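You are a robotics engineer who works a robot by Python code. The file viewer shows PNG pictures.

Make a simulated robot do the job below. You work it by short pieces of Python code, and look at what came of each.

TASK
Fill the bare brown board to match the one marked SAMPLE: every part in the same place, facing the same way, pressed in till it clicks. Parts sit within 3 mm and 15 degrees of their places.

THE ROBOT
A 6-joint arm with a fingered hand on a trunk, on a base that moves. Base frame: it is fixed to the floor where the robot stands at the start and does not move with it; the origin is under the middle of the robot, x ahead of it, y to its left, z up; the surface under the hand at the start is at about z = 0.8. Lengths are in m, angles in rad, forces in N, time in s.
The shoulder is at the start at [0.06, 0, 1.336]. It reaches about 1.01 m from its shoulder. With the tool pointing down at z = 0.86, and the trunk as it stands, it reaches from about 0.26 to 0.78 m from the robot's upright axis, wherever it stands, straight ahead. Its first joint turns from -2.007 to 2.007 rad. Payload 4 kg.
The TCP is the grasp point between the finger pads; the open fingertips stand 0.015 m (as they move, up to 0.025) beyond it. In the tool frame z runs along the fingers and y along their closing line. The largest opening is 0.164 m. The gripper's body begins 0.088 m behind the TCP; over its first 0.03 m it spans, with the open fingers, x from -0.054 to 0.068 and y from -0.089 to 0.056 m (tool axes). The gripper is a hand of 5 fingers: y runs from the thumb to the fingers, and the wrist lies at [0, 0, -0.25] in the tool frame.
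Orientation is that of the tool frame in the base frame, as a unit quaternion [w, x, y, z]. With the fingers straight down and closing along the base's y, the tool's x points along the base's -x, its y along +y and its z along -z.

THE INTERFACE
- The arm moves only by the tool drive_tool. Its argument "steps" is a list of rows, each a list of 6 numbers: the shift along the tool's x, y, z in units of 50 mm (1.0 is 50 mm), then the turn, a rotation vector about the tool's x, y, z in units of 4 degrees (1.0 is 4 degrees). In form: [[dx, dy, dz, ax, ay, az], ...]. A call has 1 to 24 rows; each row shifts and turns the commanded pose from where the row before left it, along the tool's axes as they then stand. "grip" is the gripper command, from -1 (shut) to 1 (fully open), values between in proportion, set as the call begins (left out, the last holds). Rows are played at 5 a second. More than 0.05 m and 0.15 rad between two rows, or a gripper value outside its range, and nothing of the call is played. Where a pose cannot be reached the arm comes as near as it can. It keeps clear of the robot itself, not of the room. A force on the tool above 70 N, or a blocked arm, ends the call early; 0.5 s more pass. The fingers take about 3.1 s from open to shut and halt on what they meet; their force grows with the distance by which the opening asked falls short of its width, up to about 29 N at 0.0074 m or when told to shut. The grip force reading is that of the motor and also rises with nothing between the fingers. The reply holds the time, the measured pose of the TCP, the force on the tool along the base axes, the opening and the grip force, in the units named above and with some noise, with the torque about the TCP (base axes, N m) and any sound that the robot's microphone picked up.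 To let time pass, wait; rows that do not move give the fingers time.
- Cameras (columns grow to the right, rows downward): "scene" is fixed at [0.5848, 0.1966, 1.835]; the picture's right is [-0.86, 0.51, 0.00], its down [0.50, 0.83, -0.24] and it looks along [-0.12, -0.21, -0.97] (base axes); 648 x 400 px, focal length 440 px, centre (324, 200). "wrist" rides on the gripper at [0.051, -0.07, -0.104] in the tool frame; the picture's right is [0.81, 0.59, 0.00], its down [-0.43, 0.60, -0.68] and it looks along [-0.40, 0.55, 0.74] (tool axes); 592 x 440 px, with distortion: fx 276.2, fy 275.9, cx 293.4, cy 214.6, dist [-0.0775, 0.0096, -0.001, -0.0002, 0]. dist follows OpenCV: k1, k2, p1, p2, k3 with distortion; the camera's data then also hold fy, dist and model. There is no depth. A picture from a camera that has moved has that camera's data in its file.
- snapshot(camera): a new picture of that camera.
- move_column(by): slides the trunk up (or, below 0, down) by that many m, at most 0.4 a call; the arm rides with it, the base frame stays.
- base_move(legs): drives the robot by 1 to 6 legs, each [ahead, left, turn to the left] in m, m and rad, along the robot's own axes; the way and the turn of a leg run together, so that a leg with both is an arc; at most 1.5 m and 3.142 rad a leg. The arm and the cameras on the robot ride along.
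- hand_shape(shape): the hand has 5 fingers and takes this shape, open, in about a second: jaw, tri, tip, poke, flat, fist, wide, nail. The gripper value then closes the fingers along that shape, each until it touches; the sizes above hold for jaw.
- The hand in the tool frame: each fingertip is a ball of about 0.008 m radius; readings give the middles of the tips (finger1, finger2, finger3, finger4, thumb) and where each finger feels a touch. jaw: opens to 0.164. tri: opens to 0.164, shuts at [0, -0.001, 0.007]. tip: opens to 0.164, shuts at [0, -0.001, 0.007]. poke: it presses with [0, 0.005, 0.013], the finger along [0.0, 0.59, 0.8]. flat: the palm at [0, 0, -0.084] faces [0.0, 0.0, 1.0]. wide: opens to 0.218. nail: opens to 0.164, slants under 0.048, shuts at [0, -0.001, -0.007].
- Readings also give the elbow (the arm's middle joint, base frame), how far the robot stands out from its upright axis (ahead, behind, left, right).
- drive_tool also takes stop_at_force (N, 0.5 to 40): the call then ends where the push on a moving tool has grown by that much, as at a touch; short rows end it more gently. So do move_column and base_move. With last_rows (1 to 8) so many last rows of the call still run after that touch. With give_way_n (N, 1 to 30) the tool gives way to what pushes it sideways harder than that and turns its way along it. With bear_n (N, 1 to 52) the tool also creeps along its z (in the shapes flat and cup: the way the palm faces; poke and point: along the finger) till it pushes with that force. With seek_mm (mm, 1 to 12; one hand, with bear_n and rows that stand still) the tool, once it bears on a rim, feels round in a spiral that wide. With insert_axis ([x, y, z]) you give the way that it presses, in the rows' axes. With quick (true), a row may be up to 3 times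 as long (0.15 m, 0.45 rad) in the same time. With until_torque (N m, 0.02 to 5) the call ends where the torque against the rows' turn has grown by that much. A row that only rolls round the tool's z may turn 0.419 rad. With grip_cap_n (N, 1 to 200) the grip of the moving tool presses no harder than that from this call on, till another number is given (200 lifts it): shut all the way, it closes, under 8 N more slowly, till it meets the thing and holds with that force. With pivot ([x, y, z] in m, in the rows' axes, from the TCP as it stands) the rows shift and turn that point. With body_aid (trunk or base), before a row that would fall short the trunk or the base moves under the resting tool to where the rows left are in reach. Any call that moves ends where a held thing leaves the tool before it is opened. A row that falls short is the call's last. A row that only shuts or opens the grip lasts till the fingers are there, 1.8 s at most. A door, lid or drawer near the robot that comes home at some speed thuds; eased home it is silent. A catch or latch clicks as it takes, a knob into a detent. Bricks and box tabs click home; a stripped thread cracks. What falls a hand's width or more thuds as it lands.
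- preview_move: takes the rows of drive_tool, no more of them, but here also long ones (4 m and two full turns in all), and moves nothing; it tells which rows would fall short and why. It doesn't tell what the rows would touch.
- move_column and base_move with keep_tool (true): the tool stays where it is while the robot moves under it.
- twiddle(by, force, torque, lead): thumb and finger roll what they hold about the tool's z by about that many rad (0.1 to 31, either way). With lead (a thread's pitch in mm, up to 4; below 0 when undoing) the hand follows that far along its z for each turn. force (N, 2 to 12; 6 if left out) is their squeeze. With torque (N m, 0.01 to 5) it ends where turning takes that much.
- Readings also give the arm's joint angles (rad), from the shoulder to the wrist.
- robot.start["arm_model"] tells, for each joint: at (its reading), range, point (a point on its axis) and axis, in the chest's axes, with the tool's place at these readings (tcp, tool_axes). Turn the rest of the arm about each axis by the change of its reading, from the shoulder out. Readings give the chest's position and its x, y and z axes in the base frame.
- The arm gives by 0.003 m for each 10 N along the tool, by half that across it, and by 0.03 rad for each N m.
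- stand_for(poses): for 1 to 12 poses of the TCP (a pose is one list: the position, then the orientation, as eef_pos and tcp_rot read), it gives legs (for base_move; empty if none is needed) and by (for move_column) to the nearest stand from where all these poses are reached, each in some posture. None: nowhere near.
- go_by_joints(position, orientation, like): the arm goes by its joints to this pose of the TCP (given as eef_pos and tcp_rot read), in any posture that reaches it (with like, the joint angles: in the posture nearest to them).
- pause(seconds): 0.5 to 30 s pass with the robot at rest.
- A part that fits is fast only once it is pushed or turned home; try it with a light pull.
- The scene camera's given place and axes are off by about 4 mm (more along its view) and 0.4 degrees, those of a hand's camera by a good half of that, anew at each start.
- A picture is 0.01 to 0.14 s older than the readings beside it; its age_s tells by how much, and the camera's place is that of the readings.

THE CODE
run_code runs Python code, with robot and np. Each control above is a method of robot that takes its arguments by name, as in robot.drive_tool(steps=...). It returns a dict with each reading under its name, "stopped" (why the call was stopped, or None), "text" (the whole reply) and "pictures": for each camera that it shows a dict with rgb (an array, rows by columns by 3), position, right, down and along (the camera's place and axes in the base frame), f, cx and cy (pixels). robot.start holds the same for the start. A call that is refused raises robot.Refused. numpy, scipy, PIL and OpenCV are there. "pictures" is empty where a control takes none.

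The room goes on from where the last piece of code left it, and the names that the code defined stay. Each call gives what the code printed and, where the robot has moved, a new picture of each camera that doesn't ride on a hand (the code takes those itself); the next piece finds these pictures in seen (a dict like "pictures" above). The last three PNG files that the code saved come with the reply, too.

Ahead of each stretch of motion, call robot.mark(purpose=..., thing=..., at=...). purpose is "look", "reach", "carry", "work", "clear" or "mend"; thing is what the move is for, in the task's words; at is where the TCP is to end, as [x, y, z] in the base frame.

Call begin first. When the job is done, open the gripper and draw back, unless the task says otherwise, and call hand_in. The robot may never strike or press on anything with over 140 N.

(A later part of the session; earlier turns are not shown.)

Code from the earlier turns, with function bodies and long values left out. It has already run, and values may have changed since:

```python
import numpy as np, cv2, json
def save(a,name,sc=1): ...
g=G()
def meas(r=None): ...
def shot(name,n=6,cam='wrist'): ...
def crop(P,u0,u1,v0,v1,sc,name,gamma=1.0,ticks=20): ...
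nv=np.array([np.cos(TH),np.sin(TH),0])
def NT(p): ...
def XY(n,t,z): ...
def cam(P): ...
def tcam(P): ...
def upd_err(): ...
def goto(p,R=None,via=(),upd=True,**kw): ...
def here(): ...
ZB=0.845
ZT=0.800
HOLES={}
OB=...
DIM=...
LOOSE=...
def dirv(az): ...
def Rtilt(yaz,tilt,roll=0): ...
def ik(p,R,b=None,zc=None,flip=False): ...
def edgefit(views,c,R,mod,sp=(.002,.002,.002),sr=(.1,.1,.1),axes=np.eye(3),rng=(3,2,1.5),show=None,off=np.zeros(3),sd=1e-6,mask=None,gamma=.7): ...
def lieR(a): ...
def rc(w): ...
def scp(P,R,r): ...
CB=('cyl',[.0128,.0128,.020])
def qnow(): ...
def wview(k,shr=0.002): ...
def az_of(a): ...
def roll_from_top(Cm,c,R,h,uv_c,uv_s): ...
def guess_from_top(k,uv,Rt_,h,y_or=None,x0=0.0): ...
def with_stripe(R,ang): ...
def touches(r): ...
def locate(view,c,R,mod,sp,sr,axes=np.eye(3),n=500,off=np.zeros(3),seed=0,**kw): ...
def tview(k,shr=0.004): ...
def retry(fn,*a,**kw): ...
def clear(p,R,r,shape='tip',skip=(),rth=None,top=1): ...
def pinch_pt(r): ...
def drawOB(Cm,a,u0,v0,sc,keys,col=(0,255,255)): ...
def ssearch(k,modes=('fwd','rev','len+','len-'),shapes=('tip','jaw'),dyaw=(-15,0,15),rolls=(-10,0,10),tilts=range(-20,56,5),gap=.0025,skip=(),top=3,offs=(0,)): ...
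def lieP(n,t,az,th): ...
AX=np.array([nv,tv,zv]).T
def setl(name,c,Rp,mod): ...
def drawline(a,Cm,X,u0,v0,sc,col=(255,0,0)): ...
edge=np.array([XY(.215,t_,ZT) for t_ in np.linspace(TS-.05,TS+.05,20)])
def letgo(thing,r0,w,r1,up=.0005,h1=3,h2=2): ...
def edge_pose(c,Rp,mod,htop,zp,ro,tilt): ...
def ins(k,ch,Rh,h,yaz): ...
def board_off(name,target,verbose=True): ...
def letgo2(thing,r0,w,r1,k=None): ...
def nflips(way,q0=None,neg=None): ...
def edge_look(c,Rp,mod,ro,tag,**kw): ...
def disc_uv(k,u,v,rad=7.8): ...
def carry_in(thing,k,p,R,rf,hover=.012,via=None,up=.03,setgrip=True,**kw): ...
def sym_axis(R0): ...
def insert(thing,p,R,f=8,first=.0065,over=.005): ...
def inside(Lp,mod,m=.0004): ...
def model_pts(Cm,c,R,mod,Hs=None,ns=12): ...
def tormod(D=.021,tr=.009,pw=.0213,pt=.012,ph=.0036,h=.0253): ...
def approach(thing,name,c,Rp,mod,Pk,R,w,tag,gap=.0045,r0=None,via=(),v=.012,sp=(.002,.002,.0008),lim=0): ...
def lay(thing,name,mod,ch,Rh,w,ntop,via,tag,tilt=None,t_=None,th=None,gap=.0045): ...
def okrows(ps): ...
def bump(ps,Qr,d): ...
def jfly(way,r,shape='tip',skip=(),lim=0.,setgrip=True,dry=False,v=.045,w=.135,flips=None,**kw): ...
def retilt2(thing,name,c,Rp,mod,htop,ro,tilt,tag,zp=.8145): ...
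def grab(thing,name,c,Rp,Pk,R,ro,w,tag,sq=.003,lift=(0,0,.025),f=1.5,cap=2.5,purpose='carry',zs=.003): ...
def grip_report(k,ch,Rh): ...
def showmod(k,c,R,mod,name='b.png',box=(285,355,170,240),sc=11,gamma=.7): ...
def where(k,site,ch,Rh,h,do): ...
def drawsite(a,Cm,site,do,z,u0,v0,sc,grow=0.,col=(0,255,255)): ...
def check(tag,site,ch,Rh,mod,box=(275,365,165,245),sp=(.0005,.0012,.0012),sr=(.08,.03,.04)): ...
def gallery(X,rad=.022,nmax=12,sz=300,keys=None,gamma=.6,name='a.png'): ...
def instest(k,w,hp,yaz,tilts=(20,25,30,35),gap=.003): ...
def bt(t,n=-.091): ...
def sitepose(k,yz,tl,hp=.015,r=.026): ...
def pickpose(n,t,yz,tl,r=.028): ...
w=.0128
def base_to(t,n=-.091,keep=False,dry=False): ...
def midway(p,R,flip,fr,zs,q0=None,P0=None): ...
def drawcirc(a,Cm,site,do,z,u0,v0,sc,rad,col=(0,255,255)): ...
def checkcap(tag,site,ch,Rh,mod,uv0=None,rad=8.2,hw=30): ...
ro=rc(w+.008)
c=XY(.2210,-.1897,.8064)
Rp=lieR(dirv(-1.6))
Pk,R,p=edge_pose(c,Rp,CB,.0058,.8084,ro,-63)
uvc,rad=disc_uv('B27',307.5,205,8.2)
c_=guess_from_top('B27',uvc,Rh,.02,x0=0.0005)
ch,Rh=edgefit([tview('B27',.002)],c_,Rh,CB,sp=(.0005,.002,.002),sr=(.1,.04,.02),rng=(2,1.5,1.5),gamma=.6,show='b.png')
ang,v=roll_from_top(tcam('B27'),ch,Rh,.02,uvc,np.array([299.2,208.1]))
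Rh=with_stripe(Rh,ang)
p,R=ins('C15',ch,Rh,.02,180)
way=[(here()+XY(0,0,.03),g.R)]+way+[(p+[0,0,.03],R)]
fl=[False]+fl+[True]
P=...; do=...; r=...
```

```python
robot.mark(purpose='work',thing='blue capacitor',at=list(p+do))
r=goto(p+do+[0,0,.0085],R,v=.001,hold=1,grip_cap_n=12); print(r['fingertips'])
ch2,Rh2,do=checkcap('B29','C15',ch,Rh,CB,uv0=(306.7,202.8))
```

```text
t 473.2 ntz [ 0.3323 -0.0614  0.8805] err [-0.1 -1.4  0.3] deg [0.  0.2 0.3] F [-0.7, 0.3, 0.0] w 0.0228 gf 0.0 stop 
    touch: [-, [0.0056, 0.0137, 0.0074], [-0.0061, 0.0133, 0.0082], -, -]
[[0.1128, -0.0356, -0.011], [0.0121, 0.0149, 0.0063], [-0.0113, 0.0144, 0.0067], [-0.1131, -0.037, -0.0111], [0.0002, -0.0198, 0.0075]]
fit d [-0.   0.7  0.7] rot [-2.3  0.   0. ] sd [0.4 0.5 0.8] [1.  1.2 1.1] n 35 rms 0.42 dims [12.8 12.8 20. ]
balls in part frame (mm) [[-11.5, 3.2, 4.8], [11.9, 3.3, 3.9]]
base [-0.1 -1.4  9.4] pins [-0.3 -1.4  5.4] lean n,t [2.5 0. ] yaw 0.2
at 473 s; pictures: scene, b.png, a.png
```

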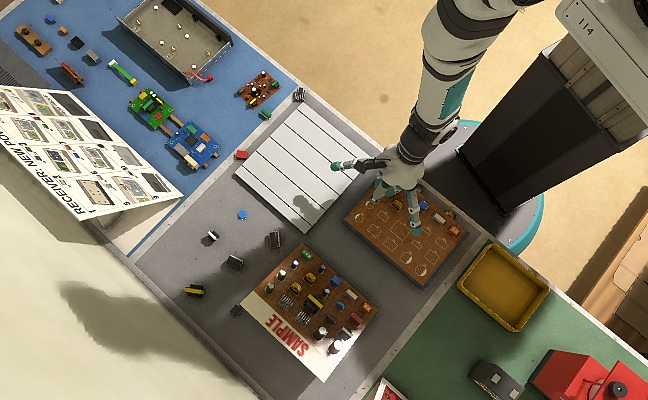

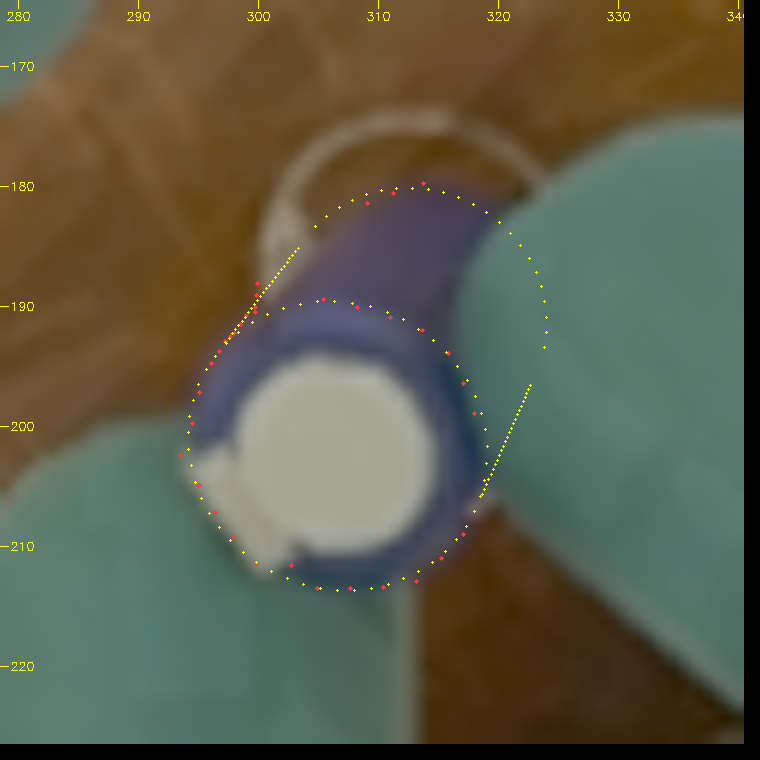

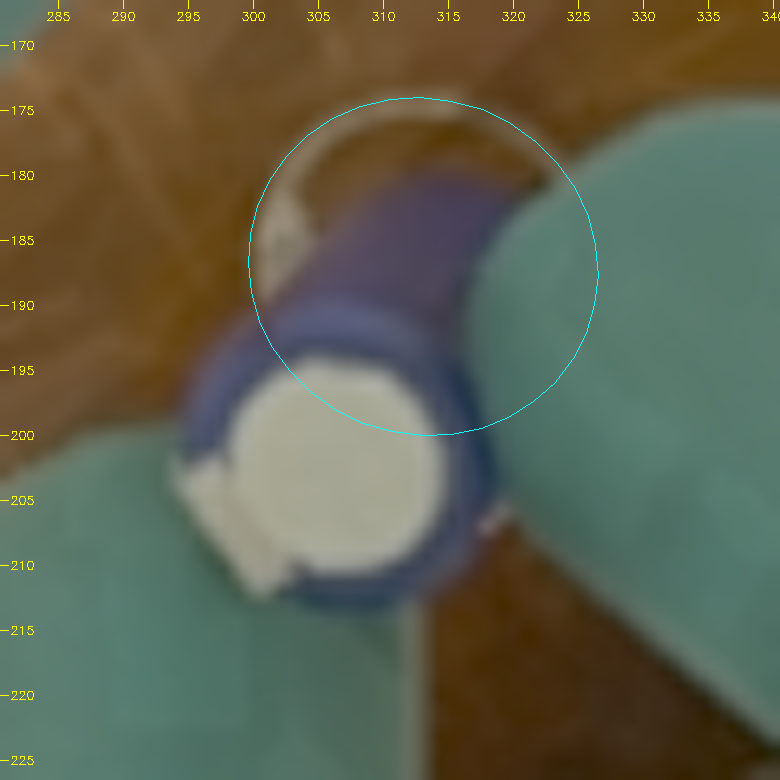

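```python
uvc,rad=disc_uv('B29',306.3,202.5,8.2); ang,v=roll_from_top(tcam('B29'),ch2,Rh2,.02,uvc,np.array([298.5,207.2])); print(ang); ch,Rh=ch2,with_stripe(Rh2,ang*.7)
p,R=ins('C15',ch,Rh,.02,180); ps=p+do
d=ps-here(); print(NT(d)*1e3)
def push(thing,ps,R,f=8,gain=.55,first=.0055,over=.004,bias=(0,0)):
    d=NT(ps-here()); tg=ps-XY(0,d[1]*(1-gain),0)+XY(bias[0],bias[1],0); robot.mark(purpose='work',thing=thing,at=list(ps))
    r=goto(tg-[0,0,over],R,via=[(tg+[0,0,first+.001],R),(tg+[0,0,first],R)],v=.0015,w=.02,stop_at_force=f,upd=False); g.R=R
    print('vs seat (n,t,z mm)',(NT(meas()[0]-ps)*1e3).round(1),'SNAP' if 'snap' in r['text'] else 'no snap'); return r
r=push('blue capacitor',ps,R,8,bias=(.0003,0))
ch3,Rh3,do=checkcap('B30','C15',ch,Rh,CB)
```

```text
3.6970688490039336
ins yaz 179.9 tilt 25.0 roll 1.9 pinch h 13.4
[-0.9995  1.0639 -9.0596]
t 476.2 ntz [ 0.331  -0.0599  0.8688] err [-0.9  0.8  1.4] deg [-0.2  0.3  0. ] F [-0.6, -0.8, 6.3] w 0.0235 gf 0.0 stop 
    touch: [-, [0.0063, 0.0128, 0.0068], [-0.0059, 0.0138, 0.008], -, -]
    heard: snap
vs seat (n,t,z mm) [-0.3  0.5 -2.6] SNAP
fit d [ 0.3 -1.   0.1] rot [ 4.1 -1.3  0.2] sd [0.4 0.5 0.8] [0.7 1.1 1.2] n 39 rms 0.45 dims [12.8 12.8 20. ]
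balls in part frame (mm) [[-11.1, 4.4, 1.5], [12.2, 5.5, -0.2]]
base [ 1.9 -0.2  1.3] pins [ 2.1 -0.1 -2.7] lean n,t [-3.6 -1. ] yaw 0.6
at 476 s; pictures: scene, b.png, a.png
```

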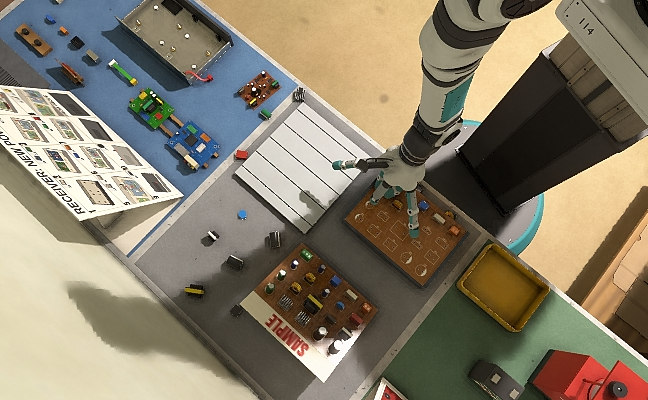

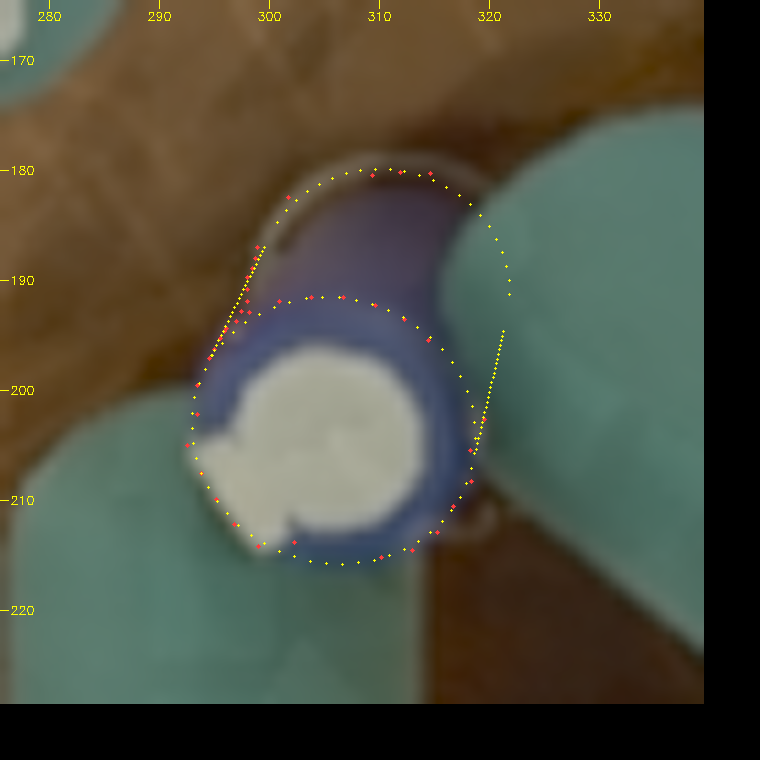

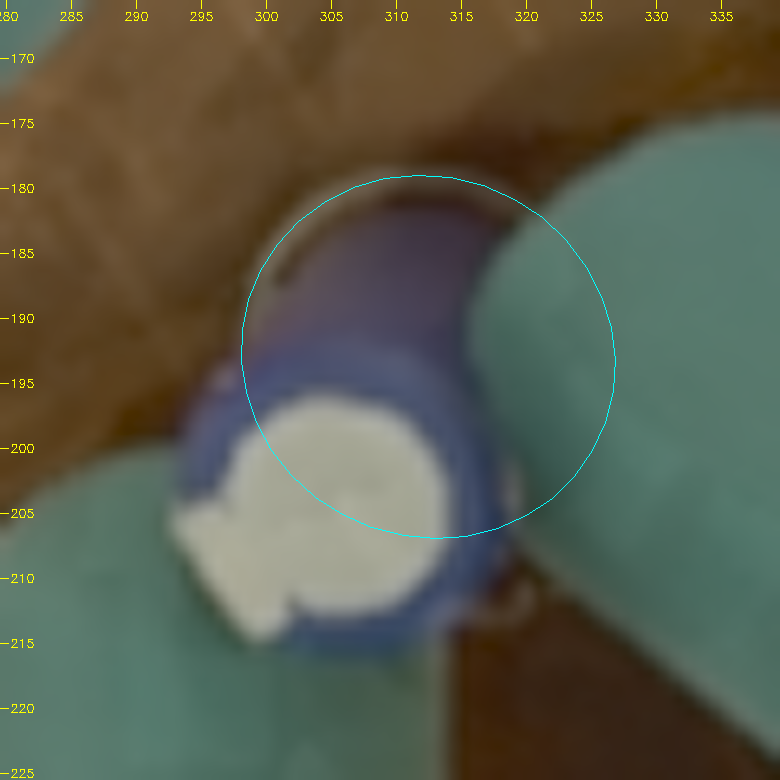

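```python
upd_err(); ro=rc(w+.007)
r=letgo2('blue capacitor',g.rf,w,ro,'C15')
P2=shot('B31',4); save(crop(P2,250,400,150,270,6,None,.7,10),'a.png')
gallery(XY(.245,-.089,.808),rad=.026,name='b.png')
```

```text
t 477.3 ntz [ 0.333  -0.0603  0.8714] err [-1.1 -0.8 -0.5] deg [-0.2  0.2 -0. ] F [-0.6, -0.4, 0.3] w 0.0301 gf 0.0 stop 
    mean force: [0.28, 0.04, 1.05]
    touch: [-, [0.0058, 0.0192, 0.0078], [-0.0066, 0.0189, 0.0075], -, -]
t 478.3 ntz [ 0.3372 -0.0604  0.8726] err [ 0.2 -0.4 -1.4] deg [-0.2  0.2 -0. ] F [-0.4, 0.4, -0.3] w 0.0352 gf 0.1 stop 
    mean force: [-0.39, -0.02, -0.41]
t 479.0 ntz [ 0.3381 -0.0607  0.8735] err [ 0.3 -0.7 -0.9] deg [-0.2  0.2 -0. ] F [-0.4, 1.0, 0.4] w 0.0437 gf 0.1 stop 
    mean force: [-0.13, 0.23, 0.74]
x [17.5 18.2] want 17.9 free no pop
at 479 s; pictures: scene, a.png, b.png
```

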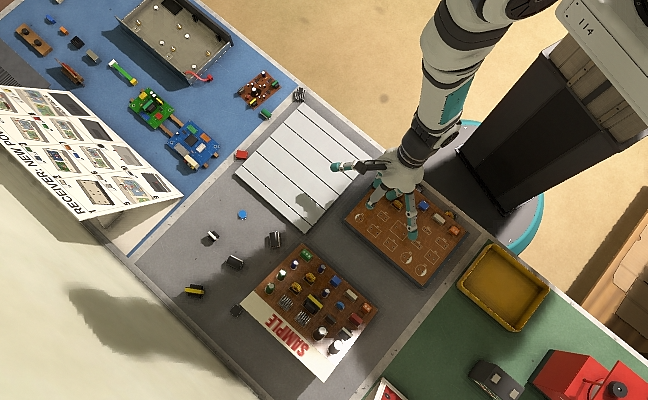

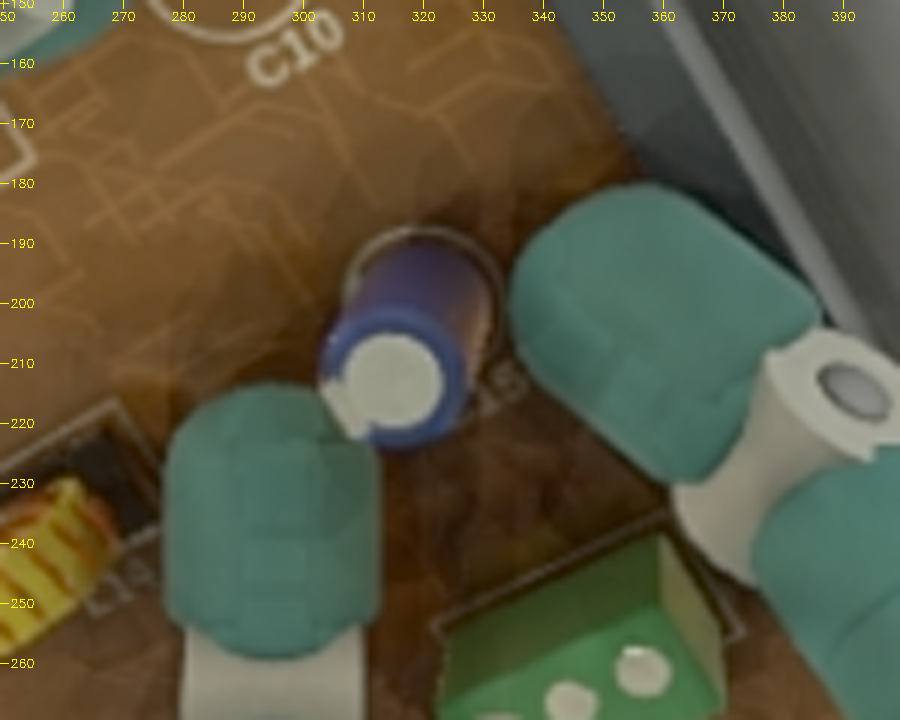

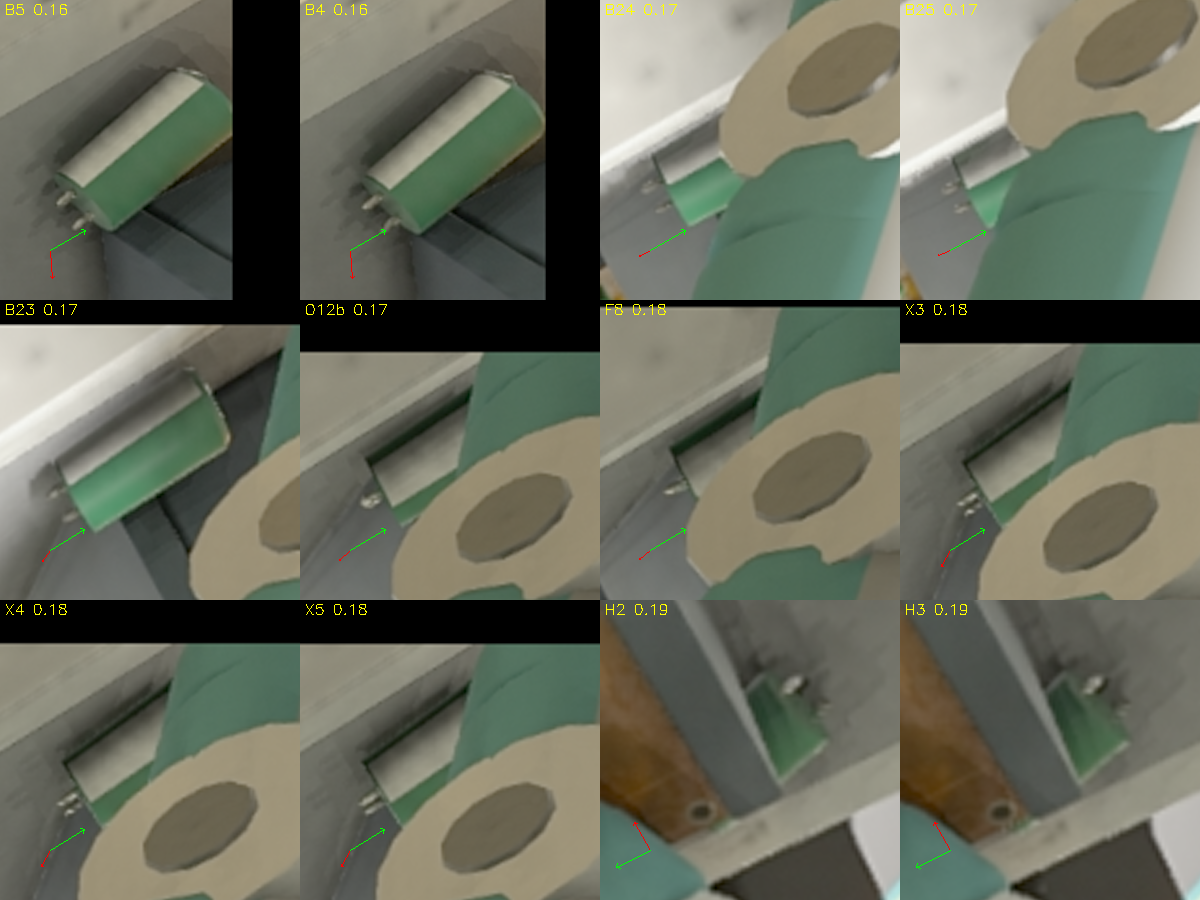

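```python
CG=('cyl',[.016,.016,.025])
c,Rp=lieP(.245,-.089,-70,.016)
c,Rp=edgefit([wview(k) for k in('B5','B23','X4')],c,Rp,CG,sp=(.003,.003,.001),sr=(.005,.005,.08),axes=AX,rng=(4,2.5,1.5),show='b.png',sd=.0005)
print(NT(c),az_of(-Rp[:,2])); setl('grF',c,Rp,CG); LOOSE['grF']=('C5',NT(c)[0],NT(c)[1],az_of(-Rp[:,2]))
ssearch('grF',shapes=('tip',),top=4,offs=(-.004,0,.004,.008))
print(NT(OB['holder'][0]),OB['holder'][2],NT(OB['lhsF'][0]),OB['lhsF'][2])
```

```text
fit d [ 0.  -1.2 -0.6] rot [ 0.1  0.  -2.8] sd [0.1 0.1 0.1] [0.2 0.3 0.4] n 116 rms 0.6 dims [15.8 15.8 24.2]
[ 0.245  -0.0902  0.8074] -72.81649278891827
grF fwd tip [(-15, 10, -5, 0.008, (-7.4, 'holder', 'f1')), (-15, 10, 55, 0.008, (-7.5, 'holder', 'f2')), (-15, 10, 50, 0.008, (-7.6, 'holder', 'f2')), (-15, 10, 45, 0.008, (-7.8, 'holder', 'f2'))]
grF rev tip [(15, -10, 50, -0.004, (-6.0, 'holder', 'f3')), (15, -10, 45, -0.004, (-6.1, 'holder', 'f3')), (15, -10, 40, -0.004, (-6.2, 'holder', 'f3')), (15, -10, 35, -0.004, (-6.3, 'holder', 'f3'))]
grF len+ tip [(0, 0, -10, -0.004, (2.8, 'table', 'f2')), (0, 0, -5, -0.004, (2.8, 'table', 'f2')), (0, 0, -10, 0, (2.8, 'table', 'f2')), (-15, 0, -20, -0.004, (2.8, 'table', 'f2'))]
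grF len- tip [(-15, 0, 50, -0.004, (2.2, 'table', 'f2')), (-15, 0, 50, 0, (2.2, 'table', 'f2')), (-15, -10, 45, -0.004, (2.8, 'table', 'f2')), (-15, -10, 45, 0, (2.8, 'table', 'f2'))]
[0.3455 0.027  0.8175] [0.0835 0.124  0.0275] [ 0.245  -0.016   0.8083] [0.015  0.012  0.0083]
at 479 s; pictures: none, as the robot has not moved
```

```python
c=XY(.245,-.0902,.808); Rp=lieR(dirv(-72.8)); setl('grF',c,Rp,CG); wl=.0283; ro0=ro; ro=rc(wl+.008)
Pk=np.r_[(c+dirv(-72.8)*.0016)[:2],.8086]
for yz in(17,12):
  for tl in(-12,-8,-5,-2):
    R=Rtilt(yz,tl); print(yz,tl,clear(scp(Pk,R,ro),R,ro,skip=('lgrF',),top=3),clear(scp(Pk,R,rc(wl)-.003),R,rc(wl)-.003,skip=('lgrF',),top=2)[1])
for t_ in(-.15,-.17,-.19):
    R=Rtilt(88,2); P_=XY(.225,t_,.8086); print(t_,clear(scp(P_,R,ro),R,ro,skip=('lgrF',),top=3),ik(scp(P_,R,ro),R).round(2))
```

```text
17 -12 [(1.6, 'table', 'f2'), (8.7, 'holder', 'f2'), (8.7, 'plate', 'f3')] (4.9, 'holder', 'f2')
17 -8 [(1.6, 'table', 'f2'), (6.4, 'holder', 'f2'), (8.7, 'plate', 'f3')] (2.2, 'holder', 'f2')
17 -5 [(1.6, 'table', 'f2'), (4.5, 'holder', 'f2'), (8.7, 'plate', 'f3')] (1.6, 'table', 'f2')
17 -2 [(1.6, 'table', 'f2'), (2.2, 'holder', 'f2'), (8.7, 'plate', 'f3')] (1.6, 'table', 'f2')
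12 -12 [(1.6, 'table', 'f2'), (5.5, 'holder', 'f2'), (8.5, 'plate', 'f3')] (2.0, 'holder', 'f2')
12 -8 [(1.6, 'table', 'f2'), (3.1, 'holder', 'f2'), (8.2, 'plate', 'f3')] (1.6, 'table', 'f2')
12 -5 [(1.4, 'holder', 'f2'), (1.6, 'table', 'f2'), (8.1, 'plate', 'f3')] (1.6, 'table', 'f2')
12 -2 [(-0.5, 'holder', 'f2'), (1.6, 'table', 'f2'), (7.9, 'plate', 'f3')] (1.6, 'table', 'f2')
-0.15 [(-1.4, 'plate', 'f3'), (1.6, 'table', 'f3'), (24.0, 'holder', 'f3')] [ 0.54  1.31  0.    1.82  0.94 -0.03  2.96]
-0.17 [(-1.4, 'plate', 'f3'), (1.6, 'table', 'f3'), (42.9, 'holder', 'f3')] [ 0.57  1.32  0.    1.78 -0.89  0.03 -1.53]
-0.19 [(-1.4, 'plate', 'f3'), (1.6, 'table', 'f3'), (62.4, 'holder', 'f3')] [ 0.6   1.32  0.    1.73 -0.38  0.06 -2.07]
at 479 s; pictures: none, as the robot has not moved
```

```python
for t_ in(-.19,-.22,-.25):
  for tl in(2,6,10):
    R=Rtilt(90,tl); P_=XY(.2231,t_,.8086); r_=rc(wl+.006); print(t_,tl,clear(scp(P_,R,r_),R,r_,skip=('lgrF',),top=2),ik(scp(P_,R,r_),R).round(2)[4:])
R=Rtilt(17,-9); p=scp(Pk,R,ro); print(ik(p,R).round(2),qnow().round(2))
way,fl=midway(p+XY(-.004,0,.05),R,False,(.3,.7),(.94,.93))
way=[(here()+[0,0,.03],g.R)]+way+[(p+XY(-.008,0,.06),R)]; fl=[True]+fl+[False]
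ps_=jfly(way,ro0,flips=fl,dry=True,w=.149)
```

```text
-0.19 2 [(1.3, 'plate', 'f3'), (1.6, 'table', 'f3')] [-0.39  0.06 -2.09]
-0.19 6 [(1.3, 'plate', 'f3'), (1.6, 'table', 'f3')] [ 1.07 -0.08  2.75]
-0.19 10 [(1.1, 'plate', 'f3'), (1.6, 'table', 'f3')] [ 0.76 -0.17  3.1 ]
-0.22 2 [(1.3, 'plate', 'f3'), (1.6, 'table', 'f3')] [-0.18  0.11 -2.34]
-0.22 6 [(1.3, 'plate', 'f3'), (1.6, 'table', 'f3')] [-1.28  0.07 -1.22]
-0.22 10 [(1.1, 'plate', 'f3'), (1.6, 'table', 'f3')] [ 1.   -0.13  2.81]
-0.25 2 [(1.3, 'plate', 'f3'), (1.6, 'table', 'f3')] [-0.11  0.17 -2.45]
-0.25 6 [(1.3, 'plate', 'f3'), (1.6, 'table', 'f3')] [-0.66  0.1  -1.88]
-0.25 10 [(1.1, 'plate', 'f3'), (1.6, 'table', 'f3')] [ 1.42 -0.1   2.34]
[ 0.53  1.34  0.    2.   -0.51 -0.3  -0.64] [ 0.25  1.21  0.    2.09  2.78  0.59 -0.21]
[ 0.38  0.94  0.    2.19  1.78  0.33 -0.33]
[ 0.3   0.95  0.    2.22  0.46 -0.02 -0.5 ]
clearance 6.2 ('bC15', 'f2') 0 / 26
every row is in reach
fingertips at the last pose, as now bent (base frame): [[0.145, 0.057, 0.891], [0.243, -0.001, 0.88], [0.258, -0.034, 0.879], [0.244, -0.146, 0.892], [0.202, -0.041, 0.874]] 26
at 479 s; pictures: scene
```

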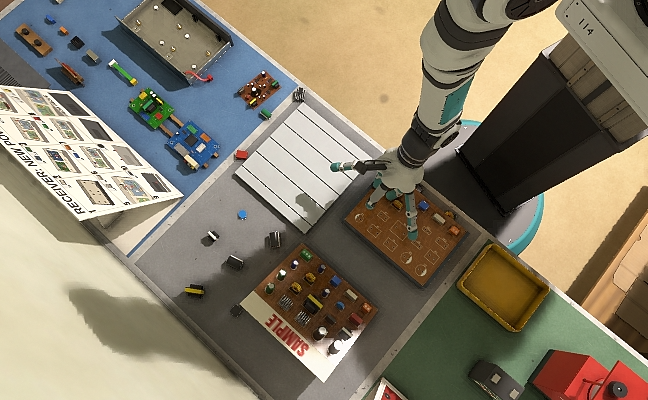

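```python
robot.mark(purpose='reach',thing='green capacitor',at=list(p))
r=jfly(way,ro0,flips=fl,w=.149,setgrip=False); print(r['joint angles'])
if not r['stopped']:
    g.r0=ro0; way=[(p+XY(-.006,0,.03),R),(p+XY(-.002,0,.013),R)]
    try: r=jfly(way,ro,flips=nflips(way),v=.01,skip=('lgrF',))
    finally: g.r0=None
    P=shot('G1',6); c,Rp=locate(wview('G1'),c,Rp,CG,(.002,.002,.0008),(.005,.005,.03),axes=AX,show='b.png'); print(NT(c),az_of(-Rp[:,2]),NT(pinch_pt(ro)),r['fingertips'][1:3])
    a=crop(P,230,430,130,290,5,None,.7,10); drawOB(cam('G1'),a,230,130,5,['holder','plate']); save(a,'a.png')
```

```text
clearance 6.2 ('bC15', 'f2') 0 / 26
t 485.1 ntz [ 0.2033 -0.1022  0.8686] err [ 0.7  0.4 -1.3] deg [ 0.  -0.1 -0.3] F [-0.2, -0.2, 0.4] w 0.0441 gf 0.2 stop 
[0.55, 1.168, 0.0, 2.162, -0.527, -0.291, -0.641]
clearance 10.3 ('holder', 'f2') 6 / 7
t 486.8 ntz [ 0.207  -0.1038  0.8235] err [-1.  -1.8  0.6] deg [-0.  -0.2 -0.4] F [0.7, -0.1, 0.1] w 0.0723 gf 0.0 stop 
coarse [-3.5 -1.7 -0.5] [ 0.1 -0.1 -0.3] 23.0
fit d [ 1.   0.  -1.1] rot [-1.  -0.1 -0.7] sd [0.7 0.1 0.6] [0.8 0.3 0.7] n 54 rms 0.44 dims [16. 16. 25.]
[ 0.2425 -0.0919  0.8064] -73.8497653237182 [ 0.242  -0.0931  0.8222] [[0.0265, 0.0353, 0.0066], [-0.0263, 0.036, 0.0077]]
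at 487 s; pictures: scene, b.png, a.png
```

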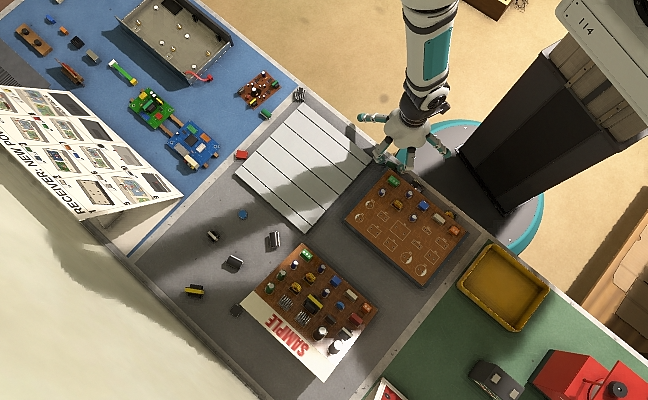

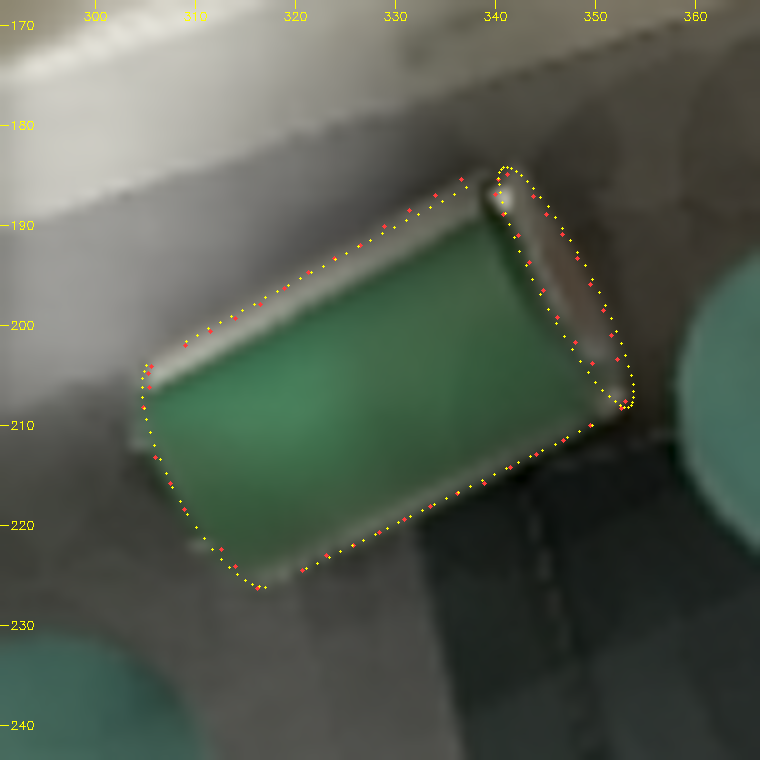

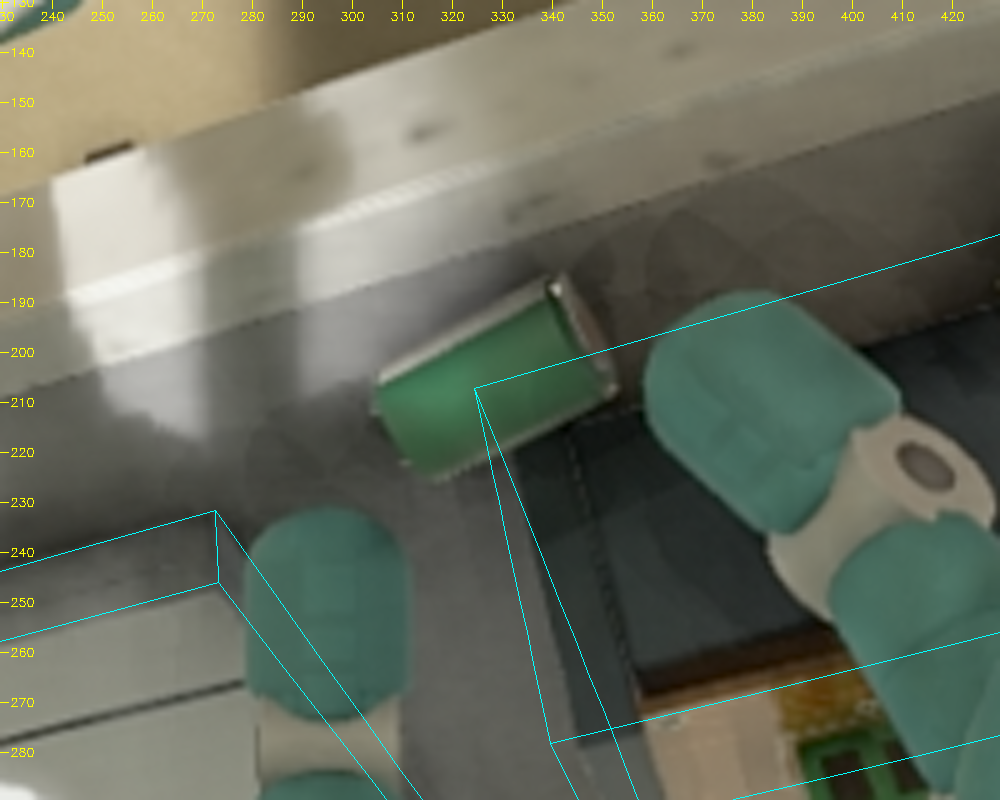

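```python
c=XY(.2426,-.0918,.8075); Rp=lieR(dirv(-73.5)); R=Rtilt(16.5,-9); Pk=np.r_[(c+dirv(-73.5)*.0016)[:2],.8086]
ch,Rh=grab('green capacitor','grF',c,Rp,Pk,R,ro,wl+.0006,'G2',sq=.0038,lift=None,cap=2.5,zs=.003)
grip_report('G2a',ch,Rh)
```

```text
t 488.2 ntz [ 0.2089 -0.1027  0.8132] err [0.6 1.3 0.3] deg [-0.  -0.2  0.1] F [0.3, 0.4, 0.5] w 0.0723 gf 0.1 stop 
t 489.1 ntz [ 0.2111 -0.1016  0.8152] err [-1.1  0.7  1.7] deg [-0.  -0.2  0.1] F [0.0, -0.2, 0.1] w 0.063 gf 0.1 stop 
t 490.4 ntz [ 0.2118 -0.103   0.8112] err [ 1.1 -1.1 -4. ] deg [-0.  -0.2  0.1] F [-0.7, 0.2, 1.2] w 0.0633 gf 0.1 stop stopped in row 4: the force on the tool changed by as much a
pinch pt [ 0.243  -0.0937  0.8093] want [ 0.2431 -0.0933  0.8086]
t 491.5 ntz [ 0.2149 -0.1019  0.8121] err [-0.6 -0.3 -0. ] deg [-0.  -0.2  0.1] F [0.3, -0.4, 0.8] w 0.0532 gf 0.1 stop 
    mean force: [-0.05, -0.01, 0.64]
    touch: [-, [0.0158, 0.0287, 0.0061], [-0.0159, 0.0282, 0.0092], -, -]
[[0.0222, 0.0291, 0.0063], [-0.0203, 0.0282, 0.0052]] [0.0003, -0.031, 0.0058]
balls in part frame (mm) [[-0.3, 2.9, 20.5], [0.7, 4.0, -22.0]]
at 491 s; pictures: scene, a.png
```

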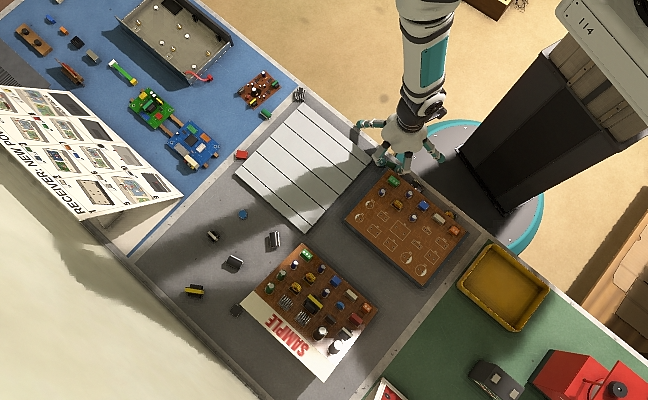

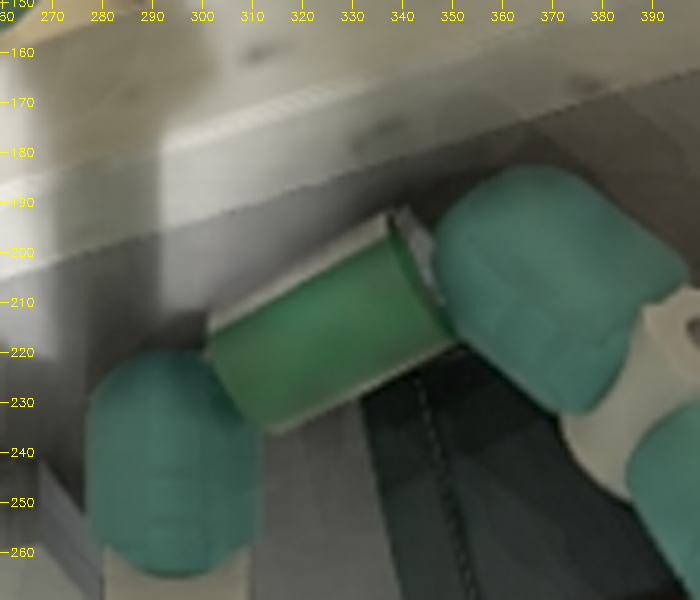

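```python
robot.mark(purpose='carry',thing='green capacitor',at=list(XY(.223,-.24,.815)))
r=retry(goto,here()+XY(-.008,-.008,.02),v=.008,via=[(here()+XY(-.001,0,.006),g.R)])
P2=shot('G3',6); save(crop(P2,260,400,150,270,6,None,.7,10),'a.png'); print(r['fingertips'])
ch,Rh=locate(tview('G3'),ch,Rh,CG,(.001,.001,.001),(.02,.05,.05),show='b.png'); grip_report('G3',ch,Rh); print(ch,Rh.round(3))
```

```text
t 493.0 ntz [ 0.2065 -0.1087  0.8325] err [-1.3  0.7  0.4] deg [-0.  -0.2  0.1] F [-0.1, 0.1, 0.6] w 0.0533 gf 0.0 stop 
    touch: [-, [0.0128, 0.0291, 0.0067], [-0.0136, 0.0293, 0.0087], -, -]
[[0.1115, -0.0358, -0.0093], [0.0202, 0.0282, 0.0075], [-0.0192, 0.028, 0.0067], [-0.1131, -0.0371, -0.0113], [-0.0002, -0.0352, 0.0061]]
coarse [-1.6 -0.8  0.8] [ 0.4 -1.  -0.6] 22.2
fit d [-0.1 -0.5 -0. ] rot [-0.  -1.1 -0. ] sd [0.2 0.5 0.6] [1.1 0.9 0.8] n 42 rms 0.45 dims [16. 16. 25.]
balls in part frame (mm) [[-0.8, 3.4, 20.1], [-0.4, 2.7, -19.3]]
[0.    0.027 0.01 ] [[-0.001  0.036  0.999]
 [-0.986  0.165 -0.007]
 [-0.165 -0.986  0.035]]
at 493 s; pictures: scene, a.png, b.png
```

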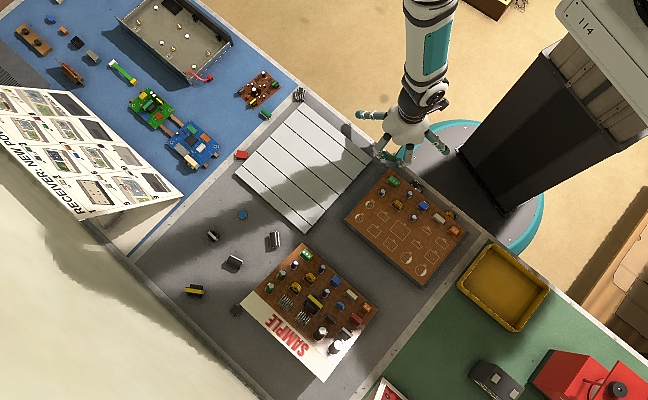

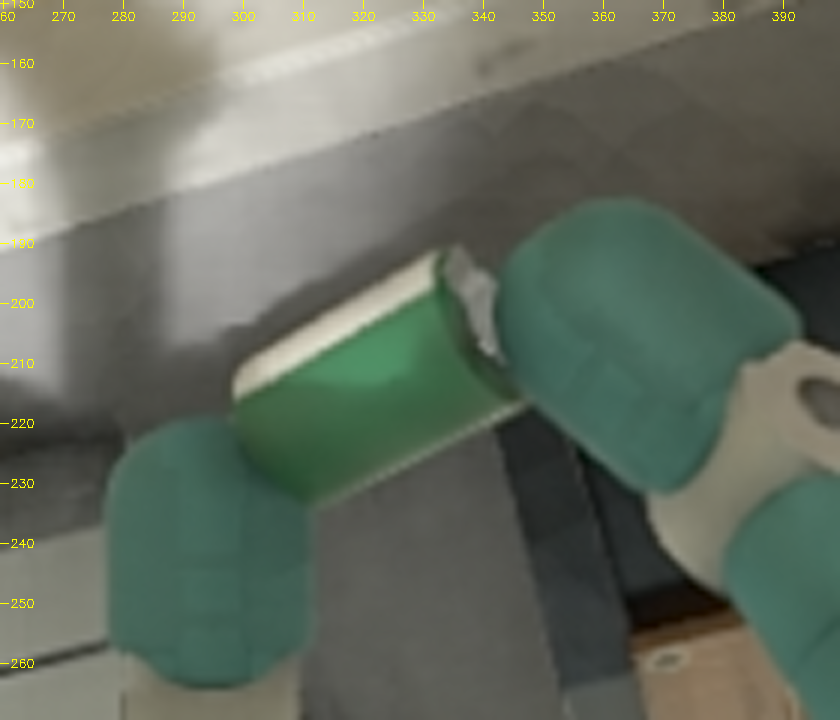

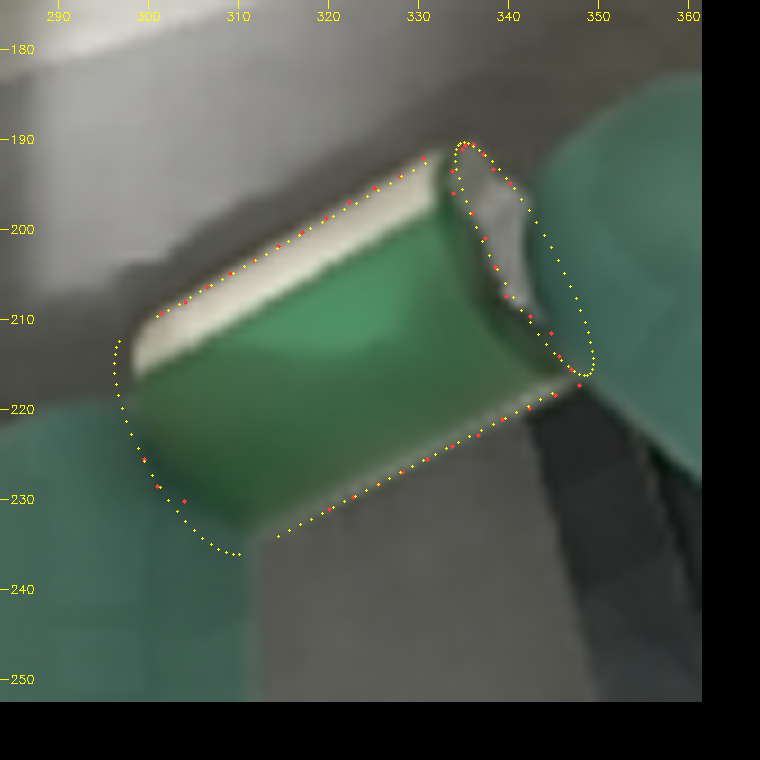

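```python
CG=('cyl',[.016,.016,.0243]); DIM['C5']=(16,16,24.5); DIM['C10']=(16,16,24.5); wl=.0245
Rl=Rtilt(90,1); cw=XY(.2225,-.24,ZT+.008); pl=cw-Rl@ch; print(NT(pl+Rl@[0,.809*g.rl,.007]),clear(pl,Rl,g.rl,top=3))
robot.mark(purpose='carry',thing='green capacitor',at=list(pl))
way=[(pl+[0,0,.025],Rl),(pl+[0,0,.005],Rl)]
print([ik(a,b).round(2) for a,b in way],qnow().round(2))
r=jfly(way,g.rl,setgrip=False,v=.045,w=.145,flips=nflips(way))
if not r['stopped'] and touches(r):
    r=goto(pl-[0,0,.004],Rl,v=.003,stop_at_force=1.5,upd=False); g.R=Rl
    print('vs plan',(NT(here()-pl)*1e3).round(1))
    P=shot('G4',6); a=crop(P,260,440,150,290,5,None,.7,10); drawline(a,cam('G4'),edge,260,150,5); save(a,'a.png')
```

```text
[ 0.2225 -0.2391  0.811 ] [(4.0, 'table', 'f3'), (6.0, 'plate', 'f3'), (50.6, 'lhsR', 'th')]
[array([ 0.67,  1.28,  0.  ,  1.68, -0.06,  0.17, -2.49]), array([ 0.67,  1.33,  0.  ,  1.64, -0.06,  0.16, -2.49])] [ 0.55  1.28  0.    2.05 -0.53 -0.28 -0.63]
clearance 7.7 ('plate', 'f3') 10 / 11
t 496.1 ntz [ 0.2218 -0.2669  0.8236] err [-0.6 -0.3  0.2] deg [-0.2 -0.2  0. ] F [-0.6, -0.9, 0.4] w 0.0546 gf 0.1 stop 
    touch: [-, [0.0131, 0.0289, 0.0064], [-0.0132, 0.0281, 0.0056], -, -]
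t 497.6 ntz [ 0.2239 -0.2669  0.8194] err [ 2.   0.6 -4.2] deg [-0.2 -0.2  0. ] F [-0.6, -0.9, 0.0] w 0.0543 gf 0.0 stop stopped in row 4: the force on the tool changed by as much a
    touch: [-, [0.0144, 0.0288, 0.0067], [-0.0153, 0.0285, 0.0105], -, -]
vs plan [ 1.4 -0.1  1. ]
at 498 s; pictures: scene, a.png
```

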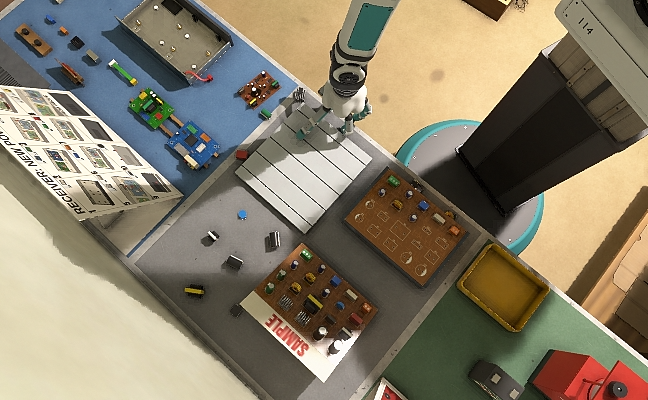

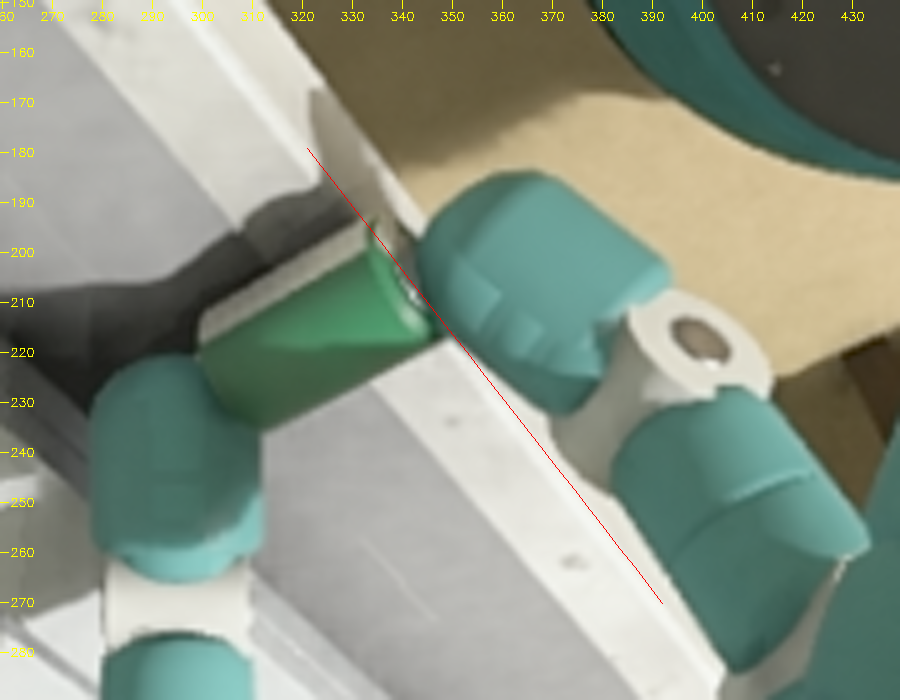

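```python
ro=rc(wl+.0075)
r=letgo('green capacitor',g.rl,wl+.001,ro,up=.001); upd_err()
P=shot('G5',6); a=crop(P,260,440,150,290,5,None,.7,10); drawline(a,cam('G5'),edge,260,150,5); save(a,'a.png')
c,Rp=locate(wview('G5'),XY(.2238,-.24,.808),lieR(nv),CG,(.002,.003,.0008),(.005,.005,.05),axes=AX,show='b.png'); print(NT(c),az_of(-Rp[:,2])); setl('grF',c,Rp,CG)
```

```text
t 499.5 ntz [ 0.2232 -0.2705  0.8199] err [-0.3 -1.3 -0.5] deg [-0.2 -0.2  0. ] F [-0.1, -0.1, 0.0] w 0.0561 gf 0.1 stop 
    mean force: [-0.3, 0.01, 0.2]
t 500.2 ntz [ 0.2232 -0.272   0.8208] err [-0.7 -0.   0.3] deg [-0.2 -0.2  0. ] F [-0.1, -1.0, -0.4] w 0.063 gf 0.0 stop 
    mean force: [0.54, 0.37, 0.25]
x of f2,f3 [ 23.7 -23.8] free
coarse [-1.6 -1.8 -0.3] [-0.1 -0.1  3.5] 26.5
fit d [-0.2 -0.1  0.1] rot [ 0.  -0.4  2.8] sd [0.2 0.4 0.5] [0.3 0.5 0.7] n 52 rms 0.55 dims [16.  16.  24.3]
[ 0.222  -0.2419  0.8079] 6.2735619623292465
at 500 s; pictures: scene, a.png, b.png
```

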